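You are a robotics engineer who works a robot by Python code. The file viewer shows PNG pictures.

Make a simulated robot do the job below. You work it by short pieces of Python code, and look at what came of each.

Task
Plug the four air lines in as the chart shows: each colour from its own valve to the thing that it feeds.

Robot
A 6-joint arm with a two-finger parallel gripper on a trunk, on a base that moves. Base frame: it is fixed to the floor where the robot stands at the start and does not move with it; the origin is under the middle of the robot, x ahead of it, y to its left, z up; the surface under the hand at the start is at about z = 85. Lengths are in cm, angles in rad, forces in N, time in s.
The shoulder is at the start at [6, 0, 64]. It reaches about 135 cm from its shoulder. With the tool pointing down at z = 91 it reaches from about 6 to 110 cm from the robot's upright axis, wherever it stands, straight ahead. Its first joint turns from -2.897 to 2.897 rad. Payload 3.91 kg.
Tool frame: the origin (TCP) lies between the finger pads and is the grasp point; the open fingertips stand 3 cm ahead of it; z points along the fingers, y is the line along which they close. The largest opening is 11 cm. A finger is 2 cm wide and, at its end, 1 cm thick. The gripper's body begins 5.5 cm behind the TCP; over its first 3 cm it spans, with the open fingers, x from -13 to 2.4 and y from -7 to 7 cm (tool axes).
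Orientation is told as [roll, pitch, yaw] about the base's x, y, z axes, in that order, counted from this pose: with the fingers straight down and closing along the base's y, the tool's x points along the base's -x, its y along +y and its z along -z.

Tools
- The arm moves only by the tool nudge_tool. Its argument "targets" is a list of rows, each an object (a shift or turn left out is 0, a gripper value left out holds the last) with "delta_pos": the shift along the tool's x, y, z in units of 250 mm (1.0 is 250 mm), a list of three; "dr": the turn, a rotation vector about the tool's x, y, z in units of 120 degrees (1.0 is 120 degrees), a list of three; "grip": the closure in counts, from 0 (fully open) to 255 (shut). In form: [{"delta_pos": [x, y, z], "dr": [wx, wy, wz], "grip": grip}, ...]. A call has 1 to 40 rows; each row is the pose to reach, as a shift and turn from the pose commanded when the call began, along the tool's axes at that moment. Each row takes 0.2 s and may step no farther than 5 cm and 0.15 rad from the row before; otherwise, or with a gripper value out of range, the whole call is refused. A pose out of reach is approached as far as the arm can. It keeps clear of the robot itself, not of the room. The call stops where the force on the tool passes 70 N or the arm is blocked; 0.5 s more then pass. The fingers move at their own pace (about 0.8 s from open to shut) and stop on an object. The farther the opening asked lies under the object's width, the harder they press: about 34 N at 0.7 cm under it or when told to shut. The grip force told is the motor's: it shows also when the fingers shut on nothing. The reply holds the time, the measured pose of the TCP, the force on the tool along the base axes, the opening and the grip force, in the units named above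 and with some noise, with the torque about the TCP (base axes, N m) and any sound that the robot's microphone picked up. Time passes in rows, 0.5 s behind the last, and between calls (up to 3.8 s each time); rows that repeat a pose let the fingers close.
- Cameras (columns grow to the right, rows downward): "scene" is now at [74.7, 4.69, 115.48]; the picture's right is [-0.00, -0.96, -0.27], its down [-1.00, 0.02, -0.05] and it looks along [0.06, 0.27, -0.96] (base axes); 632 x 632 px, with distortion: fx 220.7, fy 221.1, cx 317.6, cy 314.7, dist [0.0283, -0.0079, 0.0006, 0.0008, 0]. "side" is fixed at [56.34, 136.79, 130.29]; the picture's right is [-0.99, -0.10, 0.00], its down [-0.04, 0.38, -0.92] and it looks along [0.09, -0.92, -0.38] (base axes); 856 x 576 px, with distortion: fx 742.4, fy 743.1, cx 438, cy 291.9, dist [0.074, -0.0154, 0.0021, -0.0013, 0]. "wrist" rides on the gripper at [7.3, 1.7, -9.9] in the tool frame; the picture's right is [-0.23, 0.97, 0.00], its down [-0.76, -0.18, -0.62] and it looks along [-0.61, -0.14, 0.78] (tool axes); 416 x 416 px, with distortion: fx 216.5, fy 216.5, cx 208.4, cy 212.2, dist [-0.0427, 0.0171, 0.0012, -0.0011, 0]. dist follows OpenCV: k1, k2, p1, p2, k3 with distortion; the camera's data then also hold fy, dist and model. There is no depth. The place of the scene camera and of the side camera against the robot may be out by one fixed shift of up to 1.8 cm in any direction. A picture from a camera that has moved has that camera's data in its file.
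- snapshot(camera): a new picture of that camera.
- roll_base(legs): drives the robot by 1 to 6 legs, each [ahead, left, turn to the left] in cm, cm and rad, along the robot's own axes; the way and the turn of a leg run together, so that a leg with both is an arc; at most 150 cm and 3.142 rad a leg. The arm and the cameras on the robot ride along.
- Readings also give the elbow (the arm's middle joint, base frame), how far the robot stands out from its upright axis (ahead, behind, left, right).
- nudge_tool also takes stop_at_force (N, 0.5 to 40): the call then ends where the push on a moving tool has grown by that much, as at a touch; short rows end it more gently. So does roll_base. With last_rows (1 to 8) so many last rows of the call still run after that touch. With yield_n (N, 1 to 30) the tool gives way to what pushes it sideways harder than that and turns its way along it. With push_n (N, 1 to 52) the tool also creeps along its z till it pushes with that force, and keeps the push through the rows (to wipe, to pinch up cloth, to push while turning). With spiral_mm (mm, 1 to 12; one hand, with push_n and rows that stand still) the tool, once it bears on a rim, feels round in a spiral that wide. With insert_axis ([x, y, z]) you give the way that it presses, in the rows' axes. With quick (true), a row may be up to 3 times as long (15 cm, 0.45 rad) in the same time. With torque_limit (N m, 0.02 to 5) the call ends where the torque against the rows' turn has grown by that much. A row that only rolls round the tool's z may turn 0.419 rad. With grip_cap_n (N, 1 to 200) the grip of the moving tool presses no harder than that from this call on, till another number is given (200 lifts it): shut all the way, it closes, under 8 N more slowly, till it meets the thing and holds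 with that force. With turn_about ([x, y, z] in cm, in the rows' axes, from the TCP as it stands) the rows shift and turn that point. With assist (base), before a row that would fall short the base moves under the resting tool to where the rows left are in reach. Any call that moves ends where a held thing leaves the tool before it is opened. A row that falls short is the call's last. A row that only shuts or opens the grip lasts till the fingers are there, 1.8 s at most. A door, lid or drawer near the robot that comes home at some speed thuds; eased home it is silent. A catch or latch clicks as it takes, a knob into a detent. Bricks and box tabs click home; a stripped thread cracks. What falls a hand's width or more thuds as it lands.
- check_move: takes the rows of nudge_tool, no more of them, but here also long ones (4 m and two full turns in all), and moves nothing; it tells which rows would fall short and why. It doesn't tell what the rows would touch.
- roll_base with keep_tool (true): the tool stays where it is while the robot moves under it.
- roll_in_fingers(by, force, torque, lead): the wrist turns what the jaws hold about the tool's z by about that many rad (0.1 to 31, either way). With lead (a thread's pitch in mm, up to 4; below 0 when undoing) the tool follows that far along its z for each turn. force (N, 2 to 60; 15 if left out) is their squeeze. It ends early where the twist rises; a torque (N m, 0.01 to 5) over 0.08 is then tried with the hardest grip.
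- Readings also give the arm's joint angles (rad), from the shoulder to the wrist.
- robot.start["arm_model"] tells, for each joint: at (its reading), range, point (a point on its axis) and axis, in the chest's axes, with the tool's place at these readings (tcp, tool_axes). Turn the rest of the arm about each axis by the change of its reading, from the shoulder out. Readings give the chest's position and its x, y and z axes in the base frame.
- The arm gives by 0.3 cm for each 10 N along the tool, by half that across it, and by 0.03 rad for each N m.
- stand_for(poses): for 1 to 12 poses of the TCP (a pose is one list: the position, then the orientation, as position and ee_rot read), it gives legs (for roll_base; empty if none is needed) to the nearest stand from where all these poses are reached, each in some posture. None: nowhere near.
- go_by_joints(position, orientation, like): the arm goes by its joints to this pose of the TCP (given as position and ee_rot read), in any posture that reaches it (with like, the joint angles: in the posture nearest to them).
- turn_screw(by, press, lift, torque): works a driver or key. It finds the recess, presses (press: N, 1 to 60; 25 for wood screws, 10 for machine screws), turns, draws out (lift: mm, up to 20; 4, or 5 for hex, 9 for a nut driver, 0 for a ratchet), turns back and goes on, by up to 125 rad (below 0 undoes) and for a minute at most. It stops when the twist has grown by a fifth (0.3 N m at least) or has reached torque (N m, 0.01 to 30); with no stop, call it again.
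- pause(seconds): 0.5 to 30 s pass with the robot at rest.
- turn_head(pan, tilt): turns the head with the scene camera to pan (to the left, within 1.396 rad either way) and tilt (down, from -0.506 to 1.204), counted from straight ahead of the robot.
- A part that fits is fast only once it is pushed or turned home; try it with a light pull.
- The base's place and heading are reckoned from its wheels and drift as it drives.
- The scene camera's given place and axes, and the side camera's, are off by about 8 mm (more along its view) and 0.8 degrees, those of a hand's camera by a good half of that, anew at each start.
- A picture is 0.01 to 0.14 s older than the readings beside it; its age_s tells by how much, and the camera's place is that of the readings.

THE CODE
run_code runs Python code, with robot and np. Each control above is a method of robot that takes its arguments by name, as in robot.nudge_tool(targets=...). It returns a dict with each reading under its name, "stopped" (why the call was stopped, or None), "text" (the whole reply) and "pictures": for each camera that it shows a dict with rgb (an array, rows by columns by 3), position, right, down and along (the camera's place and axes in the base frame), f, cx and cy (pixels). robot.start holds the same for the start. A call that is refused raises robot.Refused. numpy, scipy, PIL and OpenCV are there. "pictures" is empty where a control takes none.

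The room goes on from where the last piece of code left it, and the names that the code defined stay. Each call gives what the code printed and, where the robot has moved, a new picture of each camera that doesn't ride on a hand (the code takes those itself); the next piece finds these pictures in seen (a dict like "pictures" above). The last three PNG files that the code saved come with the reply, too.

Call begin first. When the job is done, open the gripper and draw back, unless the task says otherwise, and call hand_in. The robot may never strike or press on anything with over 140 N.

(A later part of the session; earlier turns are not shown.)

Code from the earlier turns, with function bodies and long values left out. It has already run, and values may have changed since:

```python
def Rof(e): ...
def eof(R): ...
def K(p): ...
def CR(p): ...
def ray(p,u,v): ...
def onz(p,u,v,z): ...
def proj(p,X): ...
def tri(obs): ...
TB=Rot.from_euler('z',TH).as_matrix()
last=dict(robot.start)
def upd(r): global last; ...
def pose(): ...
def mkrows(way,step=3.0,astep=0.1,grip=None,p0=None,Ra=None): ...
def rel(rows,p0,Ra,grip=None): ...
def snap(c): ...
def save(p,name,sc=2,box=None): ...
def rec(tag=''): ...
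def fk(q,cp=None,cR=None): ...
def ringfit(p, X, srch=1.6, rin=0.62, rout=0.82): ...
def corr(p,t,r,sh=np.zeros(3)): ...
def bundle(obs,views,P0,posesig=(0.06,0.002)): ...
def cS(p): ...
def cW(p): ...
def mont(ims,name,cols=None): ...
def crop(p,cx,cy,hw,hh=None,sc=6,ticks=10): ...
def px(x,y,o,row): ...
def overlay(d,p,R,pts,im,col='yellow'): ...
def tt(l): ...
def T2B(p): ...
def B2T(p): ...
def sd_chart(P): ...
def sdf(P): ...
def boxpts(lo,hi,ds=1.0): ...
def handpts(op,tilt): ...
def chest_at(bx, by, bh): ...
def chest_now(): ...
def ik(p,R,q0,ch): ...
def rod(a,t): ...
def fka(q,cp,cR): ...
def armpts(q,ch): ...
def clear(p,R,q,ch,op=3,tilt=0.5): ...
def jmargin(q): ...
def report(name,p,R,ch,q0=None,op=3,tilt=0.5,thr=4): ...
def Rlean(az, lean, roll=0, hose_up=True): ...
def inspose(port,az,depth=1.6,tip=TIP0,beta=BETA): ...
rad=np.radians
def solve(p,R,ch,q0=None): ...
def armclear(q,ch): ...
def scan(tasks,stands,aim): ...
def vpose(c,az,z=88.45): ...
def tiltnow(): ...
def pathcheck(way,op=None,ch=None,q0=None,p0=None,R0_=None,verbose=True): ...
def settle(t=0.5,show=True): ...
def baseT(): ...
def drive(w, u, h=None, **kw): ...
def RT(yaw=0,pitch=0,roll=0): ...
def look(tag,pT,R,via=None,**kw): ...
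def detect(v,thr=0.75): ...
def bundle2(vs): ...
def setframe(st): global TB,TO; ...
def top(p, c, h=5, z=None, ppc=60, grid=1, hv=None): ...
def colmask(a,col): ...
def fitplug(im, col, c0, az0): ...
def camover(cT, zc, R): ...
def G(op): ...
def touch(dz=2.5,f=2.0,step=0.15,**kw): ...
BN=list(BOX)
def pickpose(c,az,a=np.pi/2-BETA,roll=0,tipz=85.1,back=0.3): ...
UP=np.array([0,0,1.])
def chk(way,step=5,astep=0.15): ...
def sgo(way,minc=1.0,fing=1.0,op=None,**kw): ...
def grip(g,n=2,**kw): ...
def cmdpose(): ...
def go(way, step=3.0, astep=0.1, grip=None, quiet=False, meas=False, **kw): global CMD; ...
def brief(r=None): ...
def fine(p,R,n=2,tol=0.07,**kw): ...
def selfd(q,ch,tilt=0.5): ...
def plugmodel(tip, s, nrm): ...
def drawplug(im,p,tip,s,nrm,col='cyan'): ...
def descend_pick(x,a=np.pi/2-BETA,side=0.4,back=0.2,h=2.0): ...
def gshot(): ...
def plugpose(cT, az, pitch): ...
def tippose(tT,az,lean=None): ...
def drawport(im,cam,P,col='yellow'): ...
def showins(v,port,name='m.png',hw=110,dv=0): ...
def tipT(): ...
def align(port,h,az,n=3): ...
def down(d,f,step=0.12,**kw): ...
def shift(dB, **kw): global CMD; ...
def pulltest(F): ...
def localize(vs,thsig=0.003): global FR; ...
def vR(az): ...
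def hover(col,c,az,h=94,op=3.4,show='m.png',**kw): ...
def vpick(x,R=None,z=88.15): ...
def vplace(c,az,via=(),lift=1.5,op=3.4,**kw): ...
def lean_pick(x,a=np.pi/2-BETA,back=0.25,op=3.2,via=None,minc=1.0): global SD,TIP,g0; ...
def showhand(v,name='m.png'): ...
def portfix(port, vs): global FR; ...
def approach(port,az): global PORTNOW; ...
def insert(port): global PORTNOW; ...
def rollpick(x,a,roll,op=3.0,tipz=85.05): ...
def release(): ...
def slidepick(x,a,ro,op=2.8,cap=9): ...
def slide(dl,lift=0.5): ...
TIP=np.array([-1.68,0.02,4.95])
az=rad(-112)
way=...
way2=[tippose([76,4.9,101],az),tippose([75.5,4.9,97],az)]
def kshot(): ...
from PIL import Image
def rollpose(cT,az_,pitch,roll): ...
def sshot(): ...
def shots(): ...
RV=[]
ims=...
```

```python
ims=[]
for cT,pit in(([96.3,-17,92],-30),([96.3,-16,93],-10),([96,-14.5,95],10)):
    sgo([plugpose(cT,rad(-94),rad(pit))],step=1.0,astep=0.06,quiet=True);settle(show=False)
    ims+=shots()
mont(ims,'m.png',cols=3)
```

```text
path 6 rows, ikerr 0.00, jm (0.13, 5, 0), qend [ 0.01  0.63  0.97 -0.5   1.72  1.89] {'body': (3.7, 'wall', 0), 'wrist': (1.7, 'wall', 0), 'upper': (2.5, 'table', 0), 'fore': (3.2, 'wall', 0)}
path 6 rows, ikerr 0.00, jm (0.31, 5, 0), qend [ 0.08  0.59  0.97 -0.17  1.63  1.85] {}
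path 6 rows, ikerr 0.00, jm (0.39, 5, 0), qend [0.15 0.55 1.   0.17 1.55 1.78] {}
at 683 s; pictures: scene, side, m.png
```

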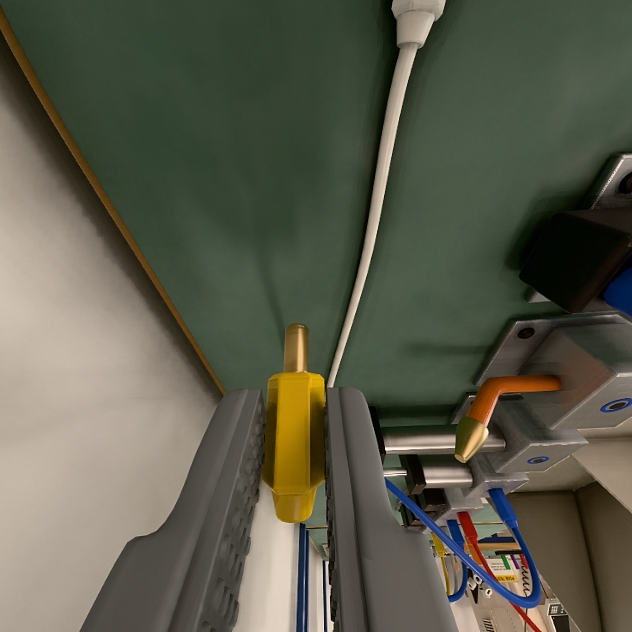

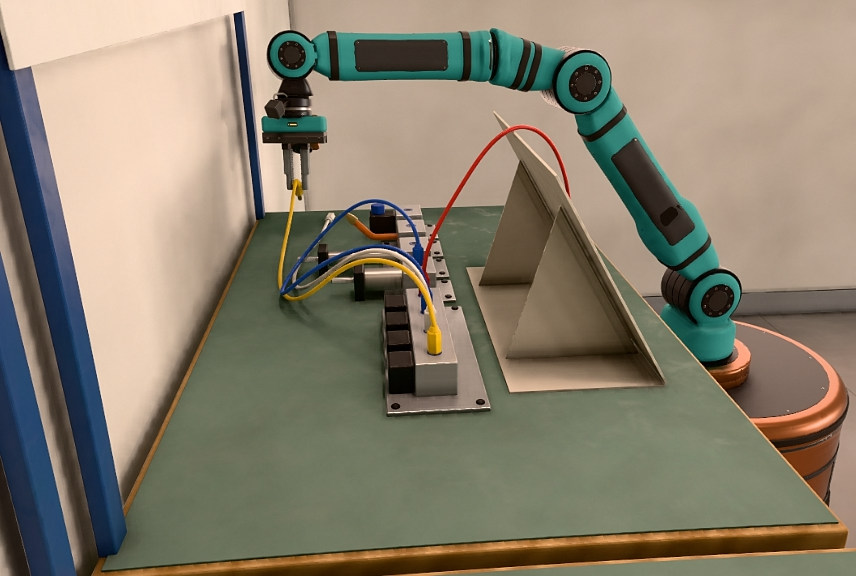

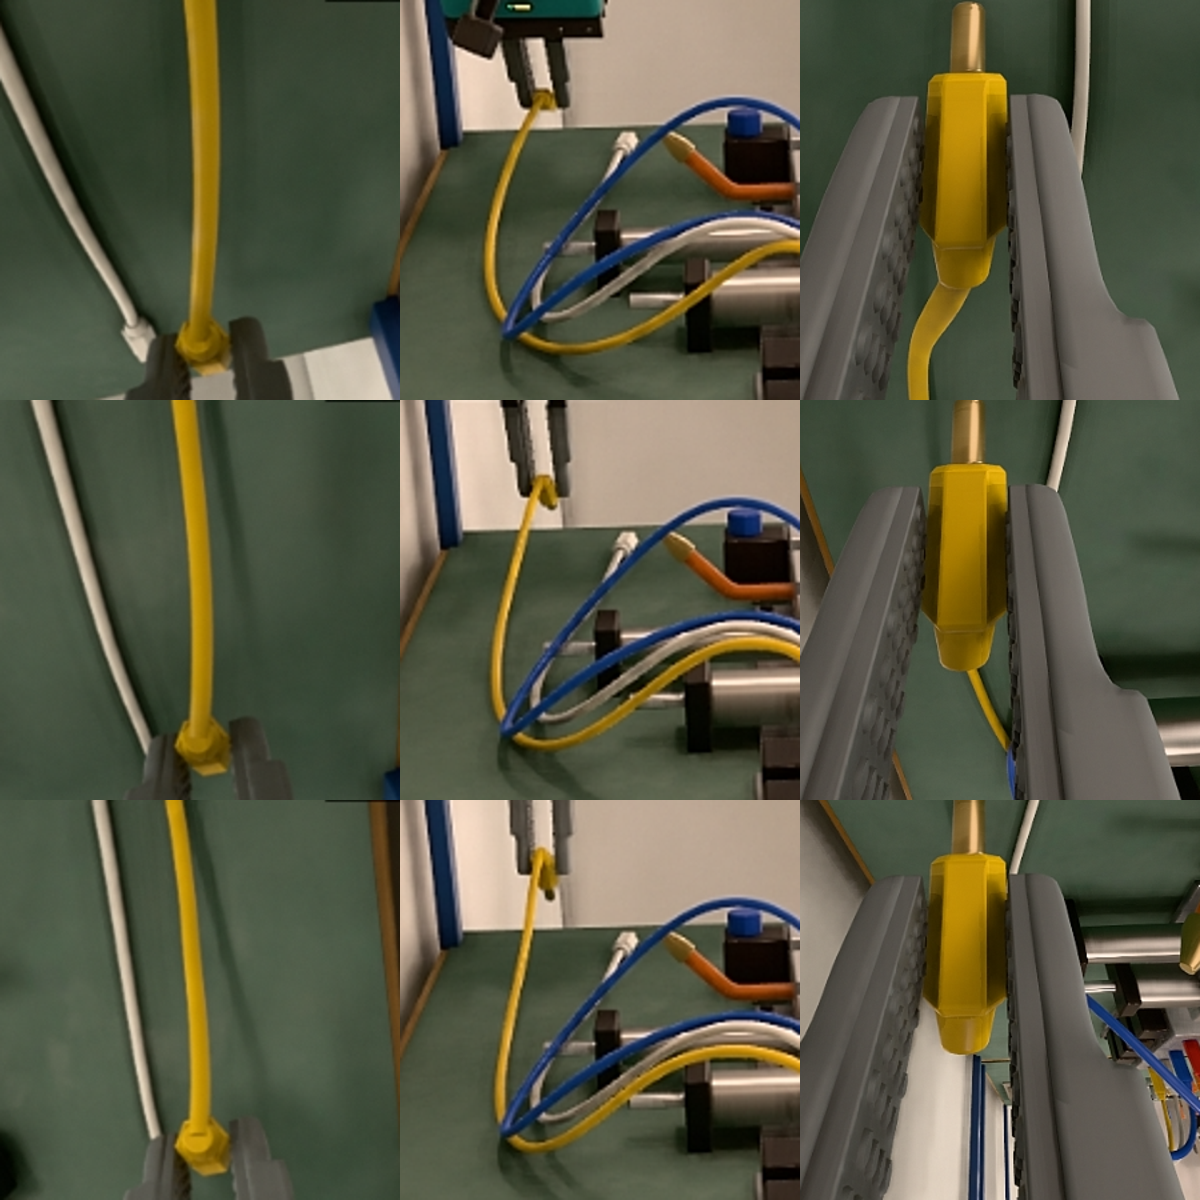

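```python
print([np.round(B2T(p+R@TIP),1) for p,R in way+way2],np.degrees(az))
def shots2():
    s=snap('scene');w=snap('wrist');d=snap('side')
    return [Image.fromarray(w['rgb']),crop(d,350,215,104,104,sc=2,ticks=0),Image.fromarray(s['rgb']).resize((416,416))]
ims=[]
for wp in ([plugpose([95,-9,99],rad(-100),rad(15))],[plugpose([90,-3,104],rad(-106),rad(25))],[tippose([82,3,104],az)]):
    sgo(wp,step=1.2,astep=0.06,quiet=True,stop_at_force=8);settle(show=False);ims+=shots2();print(last['opening'],last['ft_force'])
mont(ims,'m.png',cols=3)
```

```text
[array([ 96.3, -19.5,  90.2]), array([ 96.2, -15.4,  93.6]), array([ 93.7, -10.3,  98.2]), array([ 87.,  -3., 106.]), array([ 80.,   3., 106.]), array([ 76. ,   4.9, 101. ]), array([75.5,  4.9, 97. ])] -112.0
path 5 rows, ikerr 0.02, jm (0.45, 5, 0), qend [0.1  0.53 0.96 0.24 1.55 1.94] {}
1.58 [-0.7, -0.4, 0.5]
path 7 rows, ikerr 0.02, jm (0.47, 5, 0), qend [0.06 0.41 1.09 0.38 1.43 2.07] {}
1.58 [0.0, 0.0, 0.5]
path 7 rows, ikerr 0.00, jm (0.62, 5, 0), qend [0.   0.22 1.36 0.58 1.15 2.11] {}
1.58 [0.8, -1.3, 1.4]
at 697 s; pictures: scene, side, m.png
```

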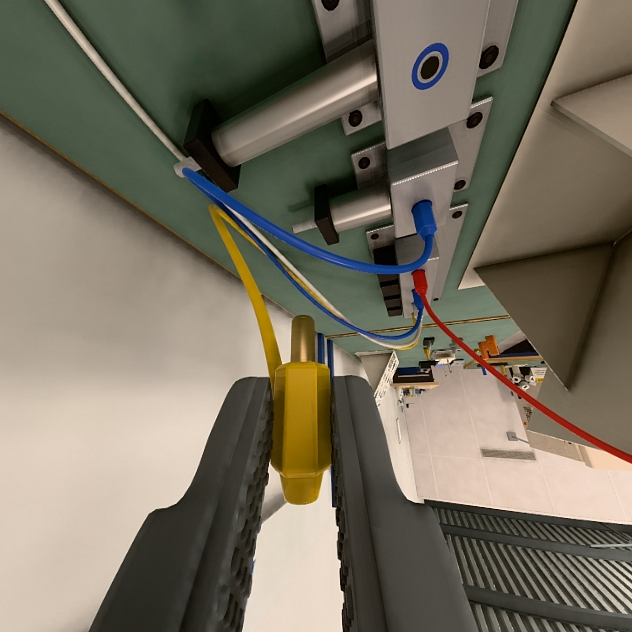

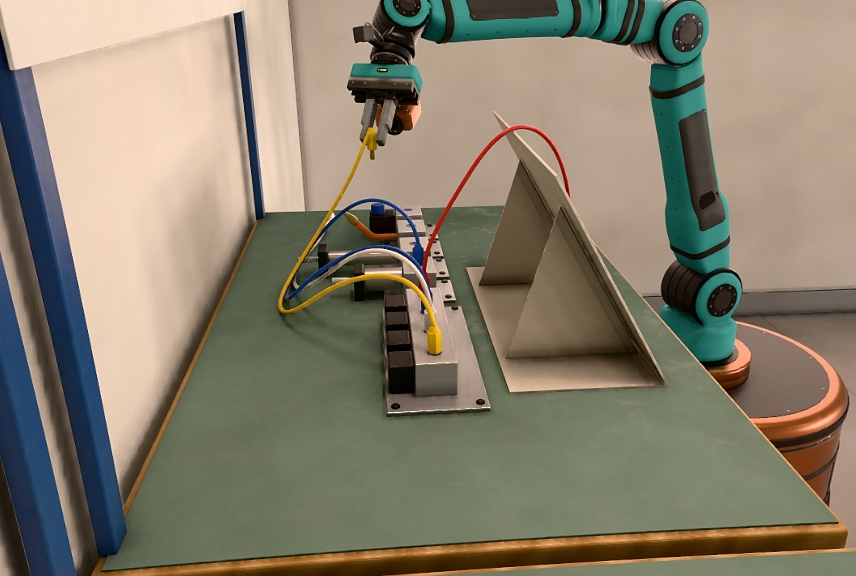

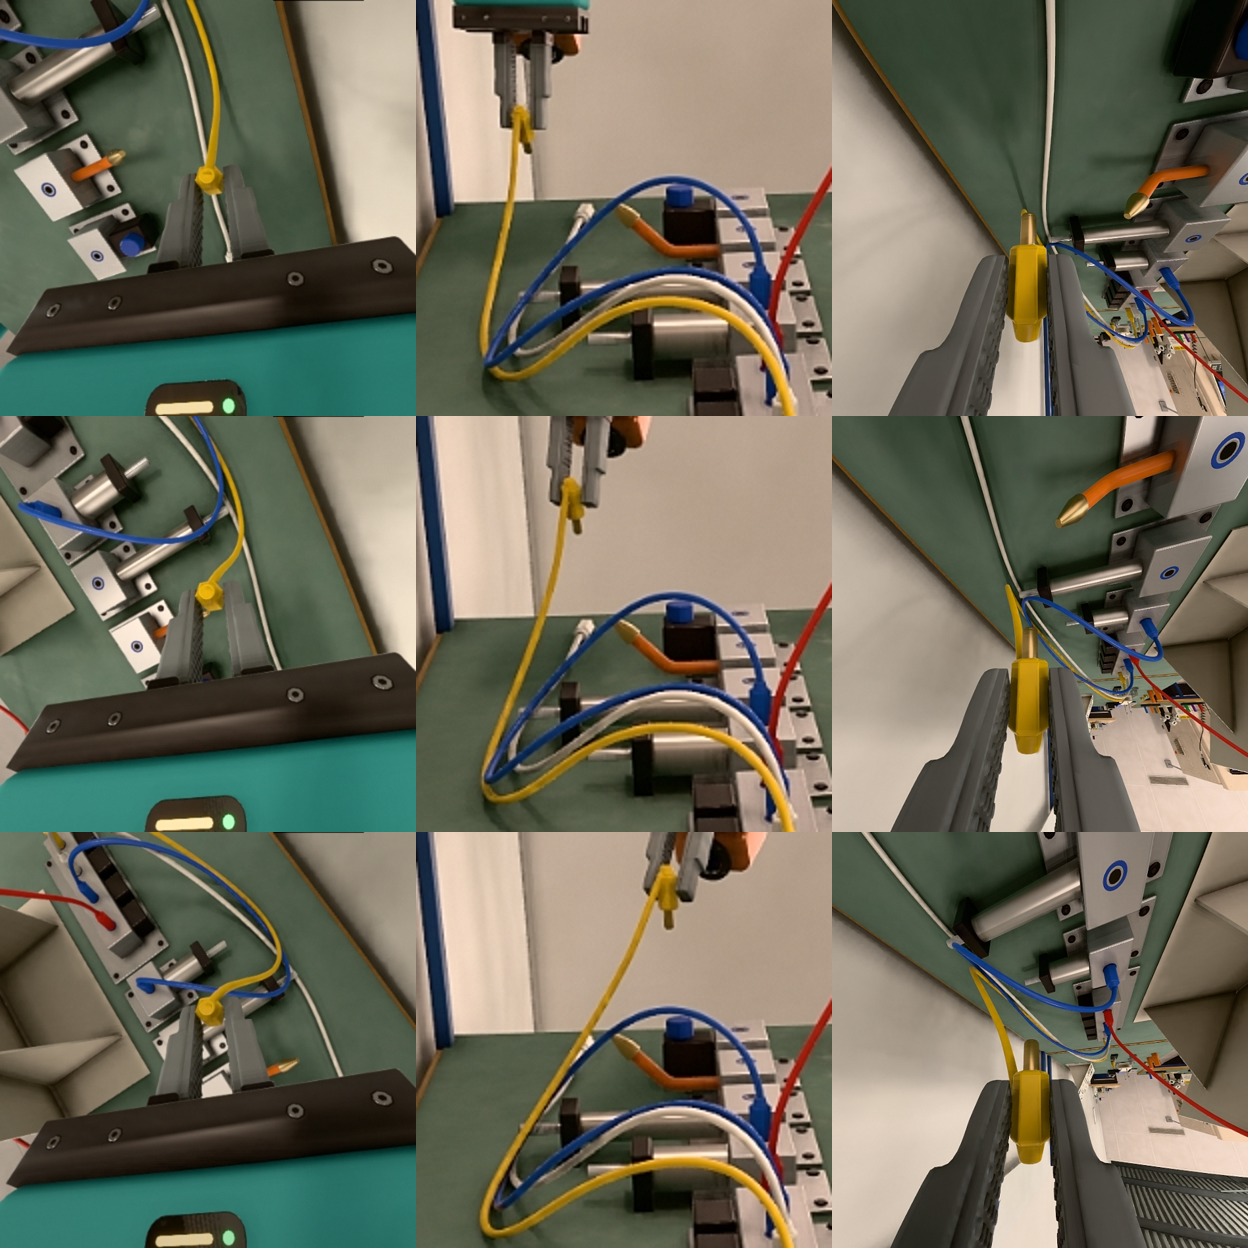

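```python
sgo([tippose([78,4.5,102],az)]+way2,step=1.0,astep=0.06,quiet=True,stop_at_force=8);settle(show=False)
approach('DOOR',az)
```

```text
path 9 rows, ikerr 0.02, jm (0.88, 5, 0), qend [-0.05  0.13  1.61  0.61  0.99  2.06] {}
path 2 rows, ikerr 0.01, jm (0.92, 3, 1), qend [-0.05  0.13  1.64  0.63  0.96  2.04] {}
path 2 rows, ikerr 0.01, jm (0.89, 3, 1), qend [-0.05  0.13  1.67  0.64  0.93  2.01] {}
ring 0.94 [0.   0.03 0.  ]
ring 0.94 [0.   0.02 0.  ]
tip - port [-0.06 -0.05  0.5 ] axis [-0. -0. -1.]
at 707 s; pictures: scene, side, m.png
```

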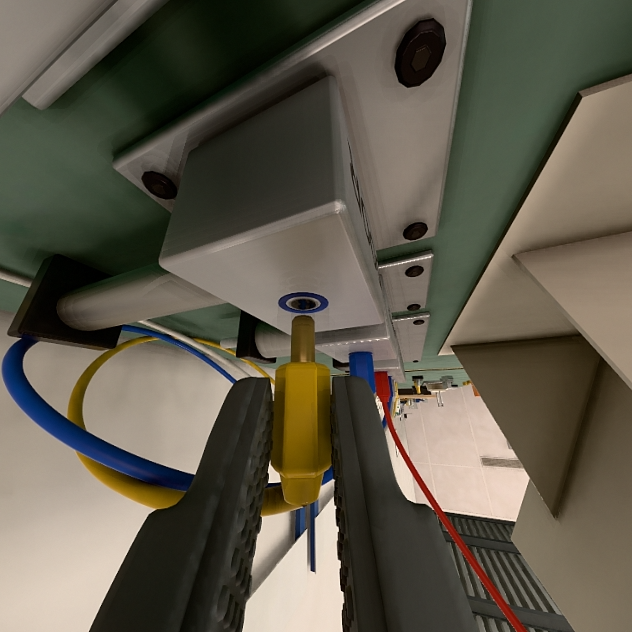

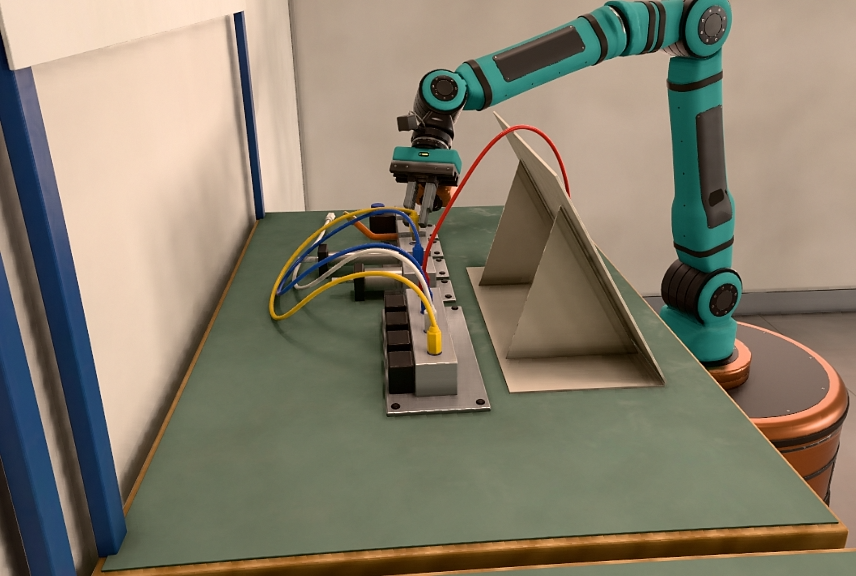

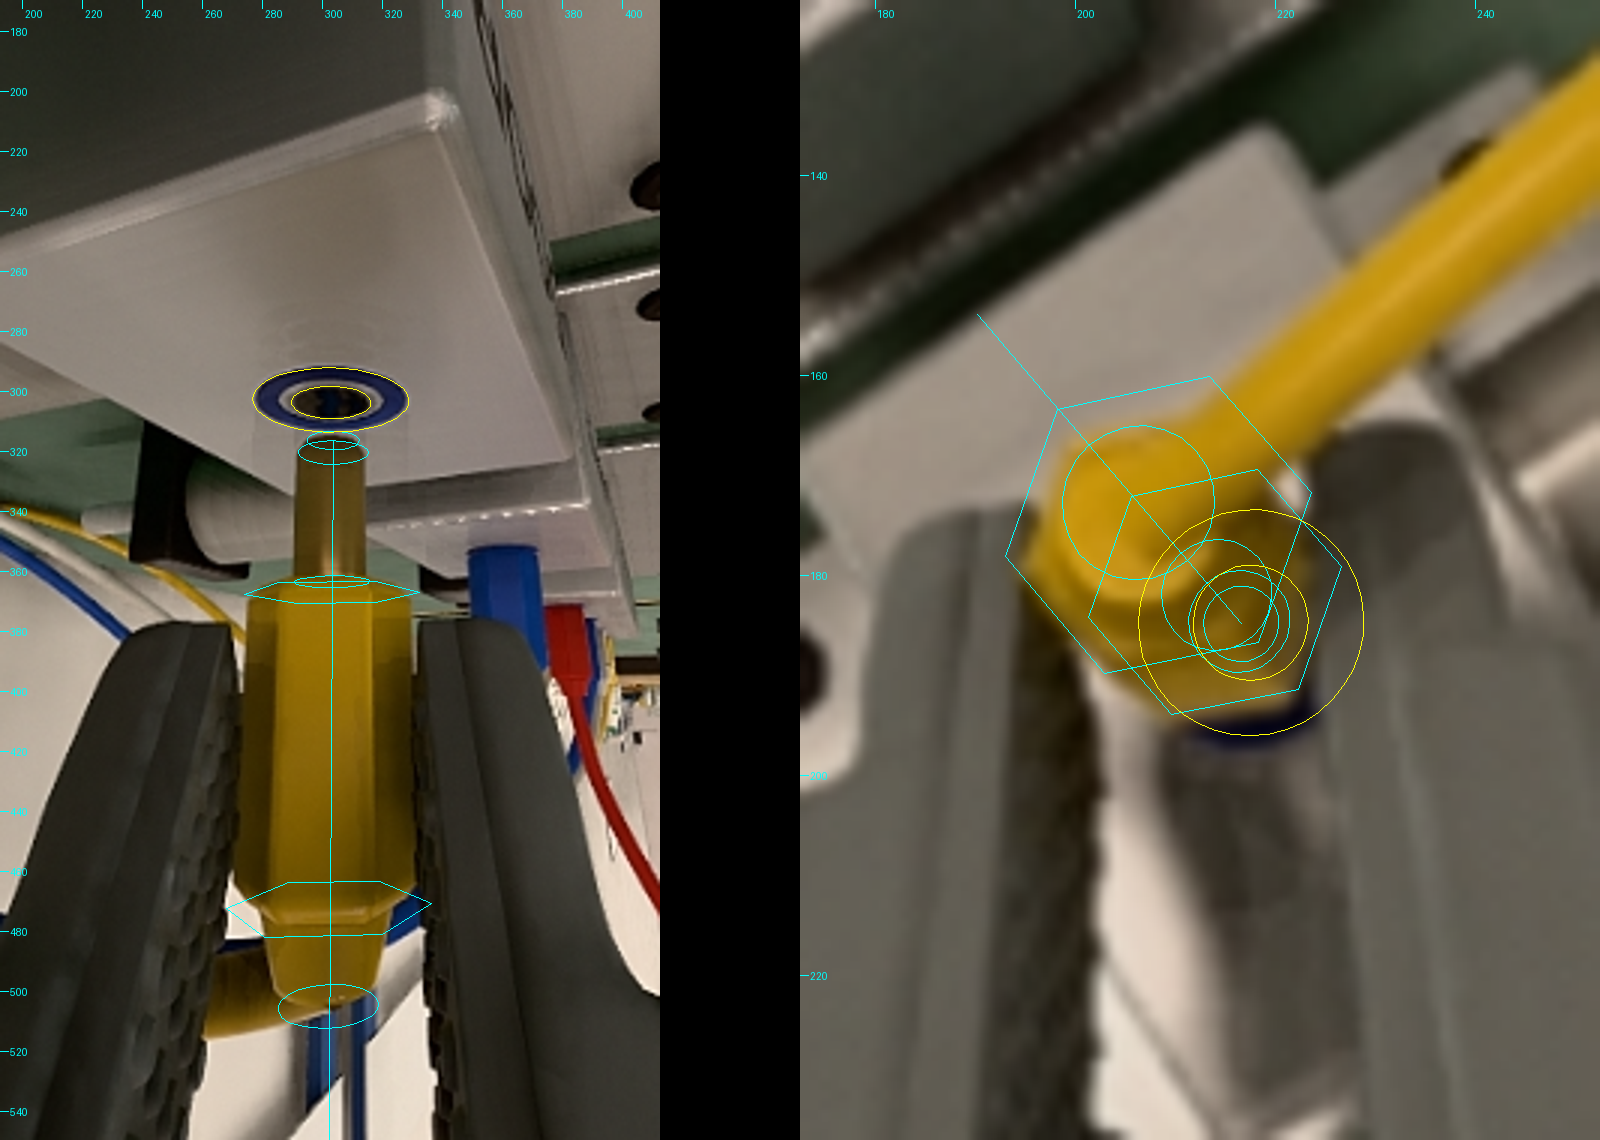

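```python
ok,F=insert('DOOR');print('snap',ok)
if ok: print('holds',pulltest(F))
v=rec('Din');showins(v,'DOOR')
```

```text
tip-port [-0.   -0.04  0.44] F [-0.06 -0.11 -0.16] M [-0.01, -0.01, 0.0] open 1.58 []
tip-port [ 0.   -0.07 -0.03] F [ 0.05  0.1  -0.21] M [-0.02, 0.0, -0.01] open 1.58 []
tip-port [-0.02  0.16 -0.04] F [ 0.29 -0.37 -0.07] M [-0.01, -0.03, -0.03] open 1.58 []
tip-port [-0.04  0.13 -0.34] F [-1.19  2.22  1.3 ] M [0.16, 0.08, 0.04] open 1.58 []
tip-port [ 0.    0.05 -0.54] F [-2.18  1.15  3.49] M [0.13, 0.08, 0.03] open 1.58 []
tip-port [-0.02  0.01 -0.73] F [-2.63  1.14  3.44] M [0.11, 0.12, 0.06] open 1.58 []
tip-port [-0.05 -0.01 -0.86] F [0.04 1.19 3.39] M [0.09, -0.03, -0.02] open 1.58 []
tip-port [-0.04 -0.   -0.91] F [-0.45 -1.11  4.98] M [0.05, 0.0, 0.04] open 1.58 []
tip-port [ 0.08  0.08 -1.09] F [-0.35 -0.82  8.04] M [0.11, -0.03, -0.02] open 1.58 []
tip-port [ 0.02 -0.   -1.24] F [-2.36 -0.2  11.98] M [0.24, 0.08, 0.05] open 1.58 []
tip-port [-0.02  0.16 -1.48] F [-0.07  0.22  9.76] M [0.24, -0.04, 0.0] open 1.58 []
tip-port [ 0.01  0.07 -1.75] F [ 0.97  0.41 11.75] M [0.24, -0.09, -0.06] open 1.58 ['heard: snap']
tip-port [ 0.03  0.07 -1.74] F [ 1.14  0.59 13.74] M [0.3, -0.06, -0.05] open 1.58 []
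snap True
tip-port [ 0.02  0.06 -1.75] F [1.94 1.93 4.42] M [0.27, -0.07, -0.02] open 1.58 []
tip-port [ 0.02  0.07 -1.74] F [3.52 2.12 2.86] M [0.14, -0.17, -0.02] open 1.58 []
tip-port [ 0.    0.06 -1.74] F [ 2.1   0.73 -0.54] M [0.06, -0.13, -0.02] open 1.58 []
tip-port [ 0.01  0.06 -1.74] F [ 1.75 -0.54 -4.41] M [-0.06, -0.01, -0.02] open 1.58 []
tip-port [-0.1   0.05 -1.68] F [ 1.31 -0.78 -8.52] M [-0.21, -0.02, -0.05] open 1.58 []
tip-port [-0.1   0.05 -1.68] F [ 2.02 -0.15 -3.32] M [-0.07, -0.09, -0.03] open 1.58 []
holds True
at 732 s; pictures: scene, side, m.png
```

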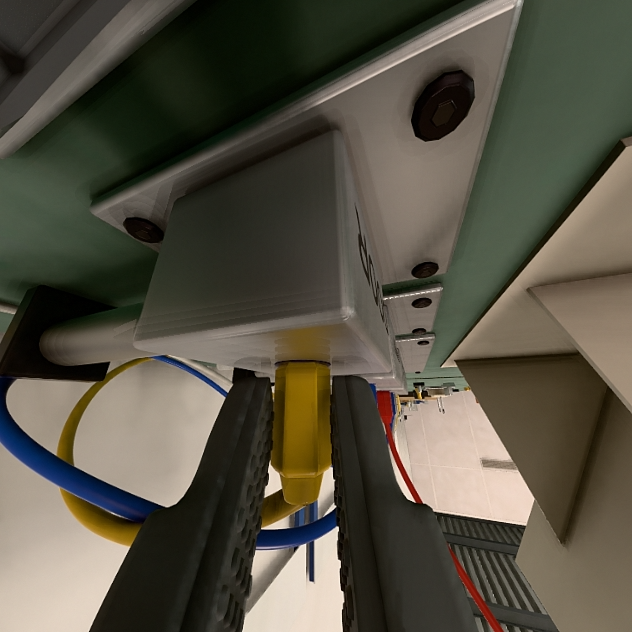

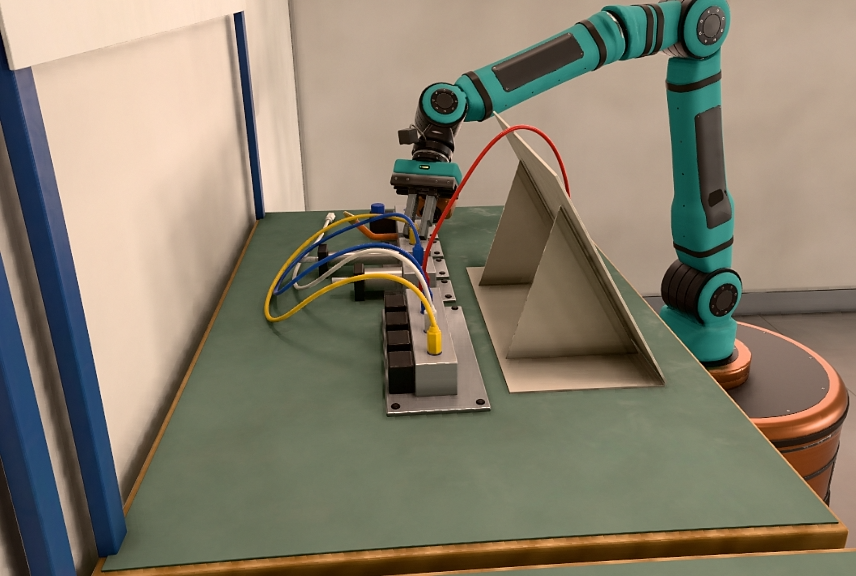

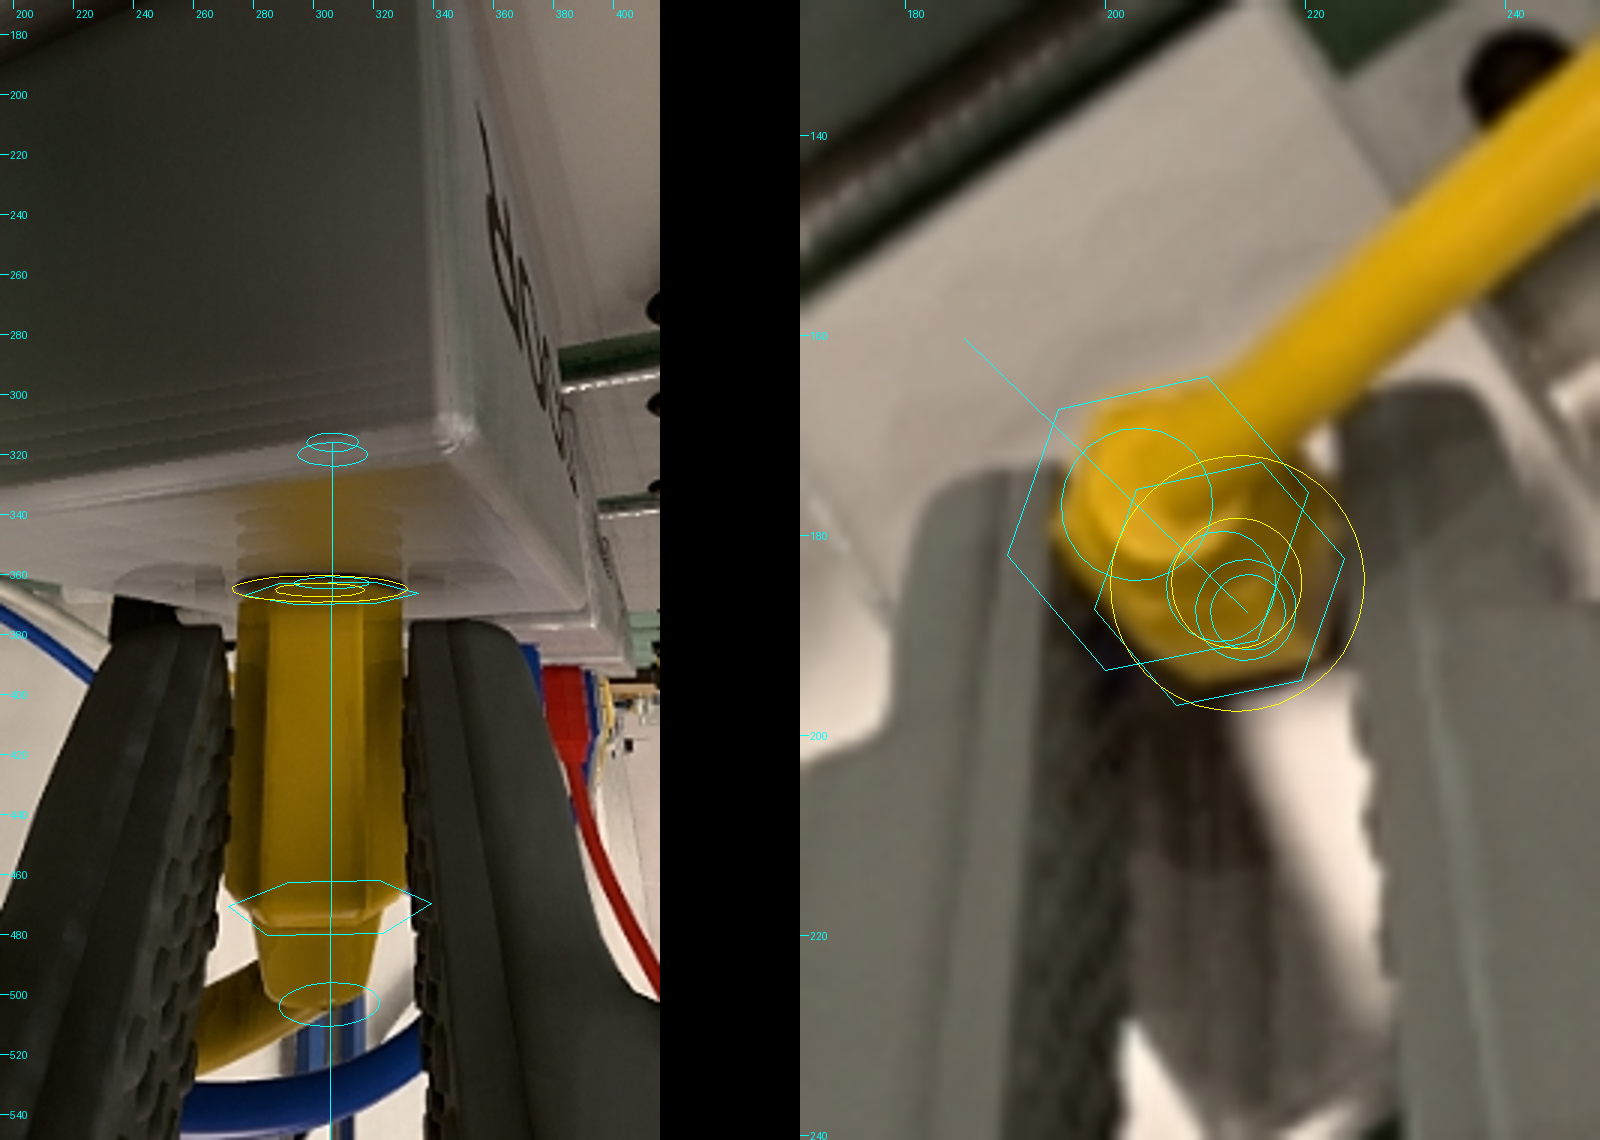

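```python
release()
p,R=pose();print(B2T(p))
sgo([(p+9*UP+TB@[0,-3,0],R)],step=1.5,quiet=True);settle(show=False)
v=rec('afterD');Image.fromarray(v['W']['rgb']).resize((832,832)).save('w.png')
print(BN)
```

```text
t 732.5 posT [74.73  3.24 93.41] rot [0.006, 0.695, -1.75] F [0.42, 0.14, -0.88] M [0.0, 0.0, -0.01] open 3.41 gf 0.1
path 6 rows, ikerr 0.01, jm (0.83, 3, 0), qend [-0.01  0.08  1.71  0.64  0.97  1.98] {'finger': (1.3, 'bDOOR', 0), 'head': (1.9, 'bBLOW', 0)}
t 735.2 posT [72.99 -1.01 99.31] rot [0.006, 0.696, -1.751] F [0.0, -0.9, -0.1] M [-0.01, -0.01, 0.04] open 3.41 gf 0.1
[72.99 -1.01 99.31]
path 7 rows, ikerr 0.02, jm (0.87, 3, 0), qend [0.04 0.06 1.58 0.61 1.13 2.04] {}
['table', 'table2', 'wall', 'postL', 'postR', 'sign', 'valves', 'sol', 'vplate', 'gcyl', 'grod', 'dcyl', 'drod', 'nozzle', 'marker', 'nb', 'nbstand', 'bMARKER', 'bBLOW', 'bDOOR', 'bGRIPPER', 'nozzle0', 'knob']
at 737 s; pictures: scene, side, w.png
```

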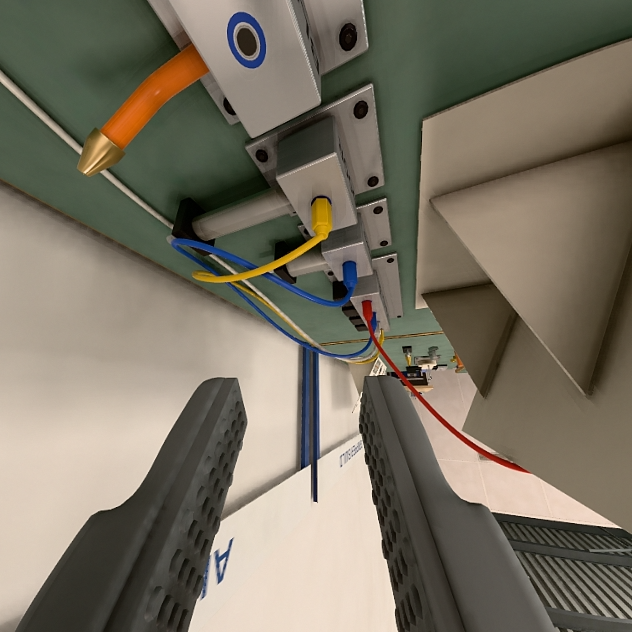

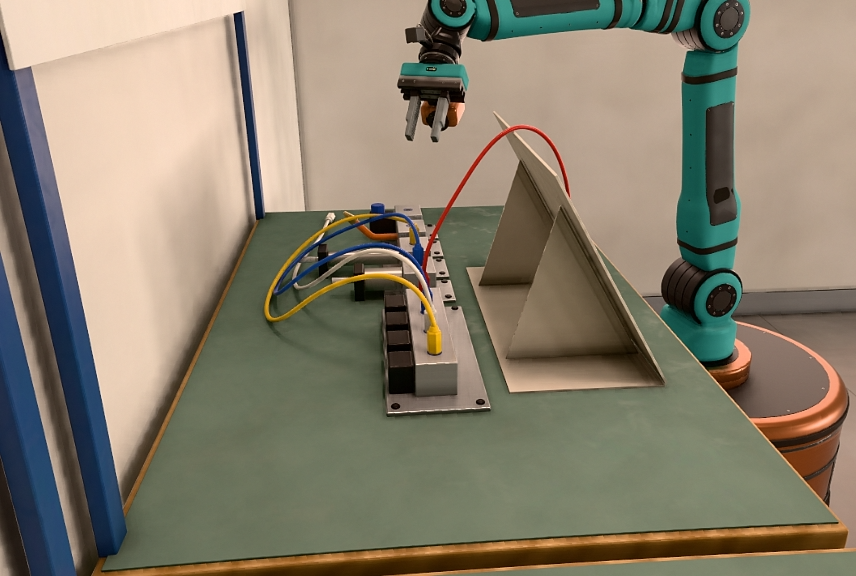

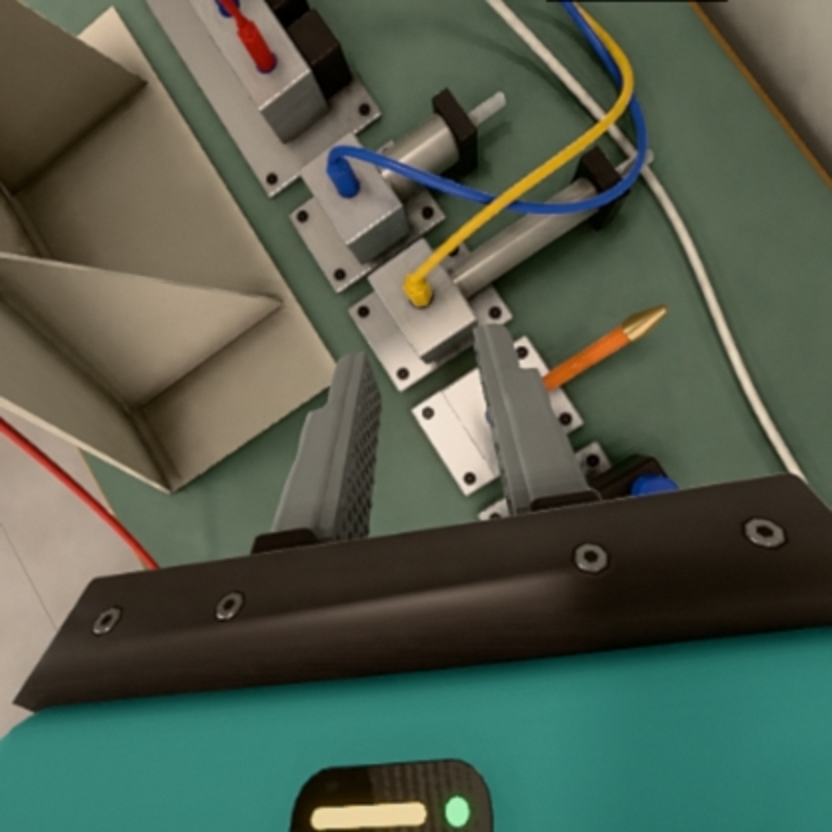

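```python
sgo([(T2B([68,-14,110]),vR(rad(80))),(T2B([52,-20,108]),vR(rad(80))),(T2B([44,-18,102]),vR(rad(80)))],step=2.5,quiet=True);settle(show=False)
v=rec('redR')
a=top(cS(v['S']),[46,-14],14,hv=12,ppc=30,grid=2)
mont([a,Image.fromarray(v['W']['rgb']).resize((720,720))],'m.png')
```

```text
path 32 rows, ikerr 0.02, jm (0.38, 5, 12), qend [-0.06 -0.34  1.98 -0.    1.51  2.1 ] {}
at 742 s; pictures: scene, side, m.png
```

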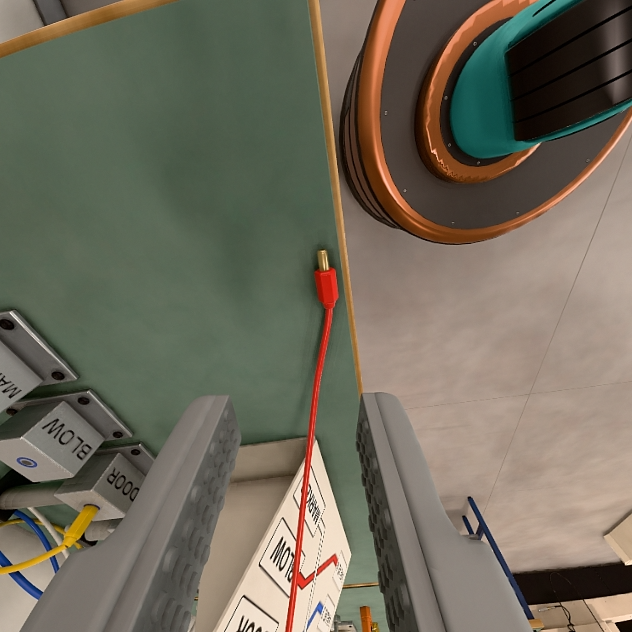

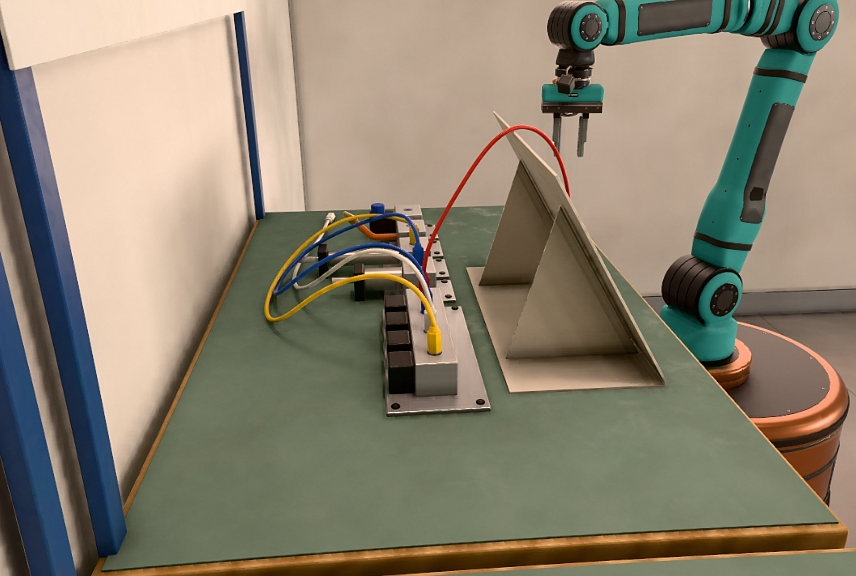

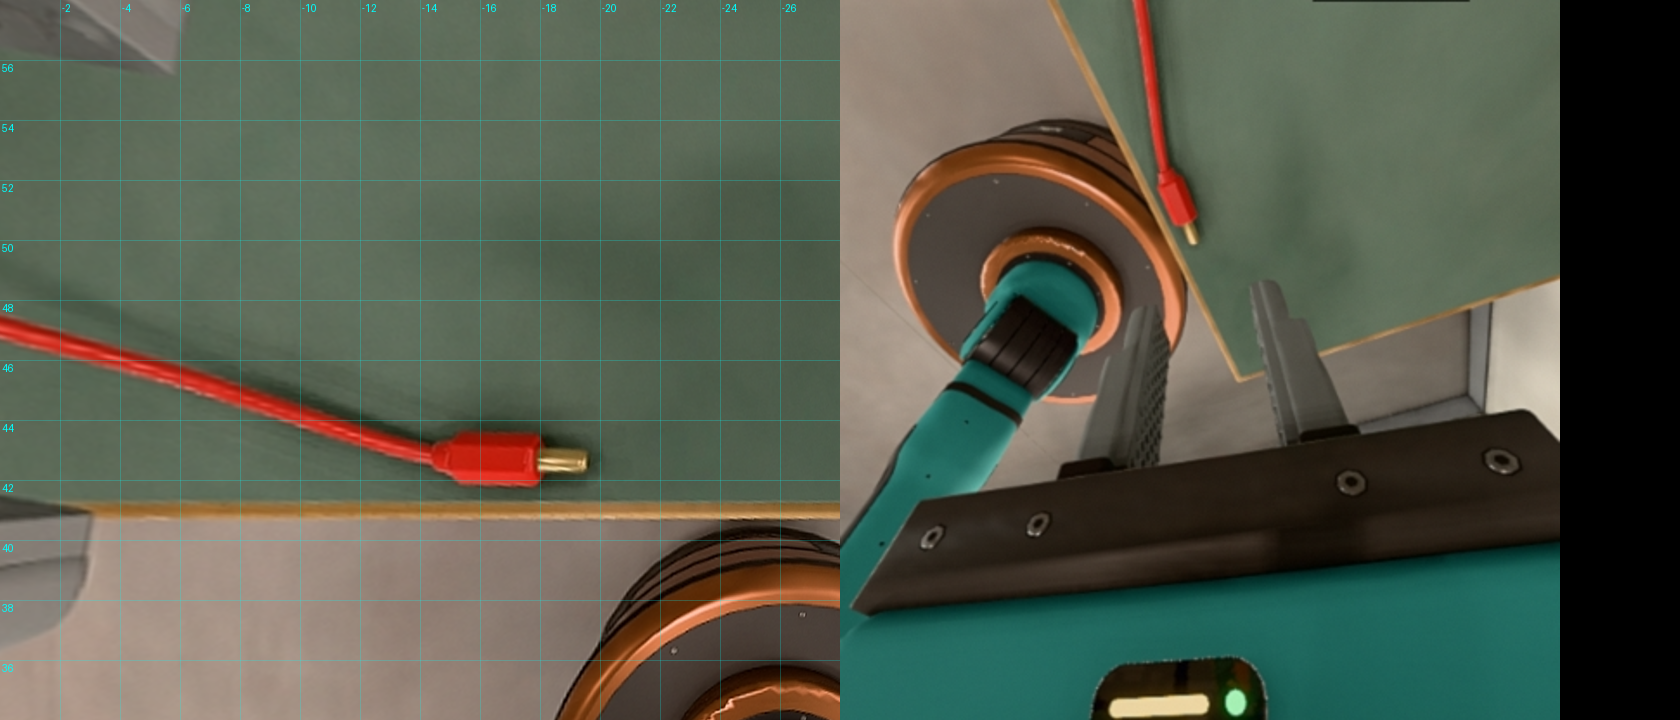

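```python
x=hover('red',[42.7,-16.4],rad(90),quiet=True)
```

```text
path 6 rows, ikerr 0.00, jm (0.46, 3, 5), qend [-0.15 -0.33  2.11  0.    1.36  2.01] {}
red [ 42.72 -16.53] az deg 87.25532502059322
at 744 s; pictures: scene, side, m.png
```

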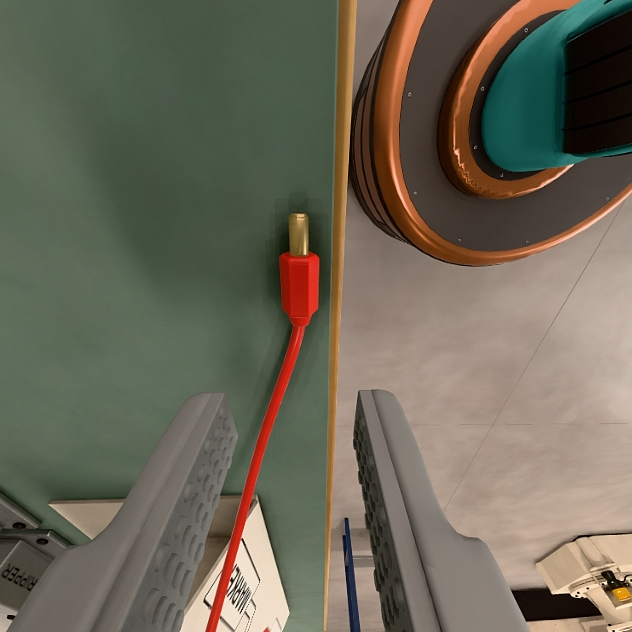

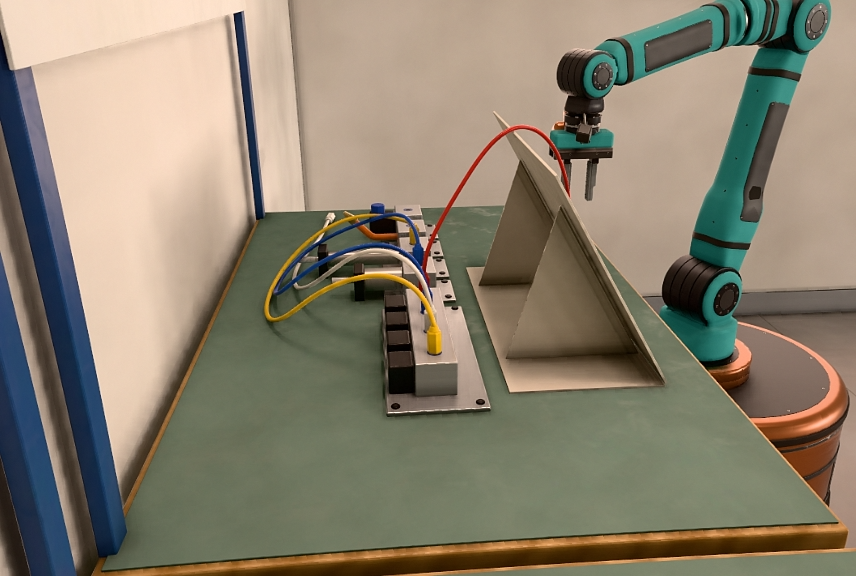

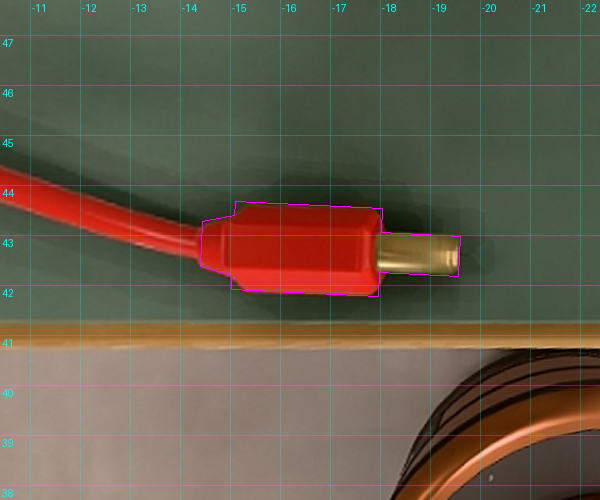

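```python
vpick(x);grip(255,grip_cap_n=22);settle(show=False);print(last['opening'],last['grasp_force'])
p,R=pose()
sgo([(p+1.5*UP,R),(p+5*UP+TB@[3,0,0],R)],step=0.8,fing=-0.3,stop_at_force=8);settle(show=False)
ims=shots2();mont(ims,'m.png')
```

```text
path 5 rows, ikerr 0.02, jm (0.37, 3, 4), qend [-0.11 -0.32  2.2   0.    1.27  2.01] {'finger': (1.3, 'table', 4)}
t 747.6 posT [ 42.74 -16.55  88.24] rot [0.005, 0.001, -1.418] F [0.7, 0.3, -0.4] M [0.01, 0.0, 0.02] open 3.41 gf 0.0
t 749.2 posT [ 42.72 -16.52  88.23] rot [0.001, 0.001, -1.418] F [0.19, -0.01, 0.18] M [0.01, -0.04, -0.01] open 1.61 gf 13.3
t 750.0 posT [ 42.75 -16.54  88.23] rot [0.006, 0.001, -1.419] F [-0.27, -0.04, 0.04] M [0.03, 0.03, -0.03] open 1.6 gf 19.9
1.6 20.3
path 5 rows, ikerr 0.01, jm (0.38, 3, 0), qend [-0.08 -0.29  2.1  -0.    1.33  1.99] {'finger': (1.7, 'table', 0)}
t 753.4 posT [ 45.57 -16.52  93.21] rot [0.006, 0.001, -1.419] F [-0.1, -0.3, 0.0] M [-0.02, 0.01, -0.02] open 1.6 gf 20.0
at 754 s; pictures: scene, side, m.png
```

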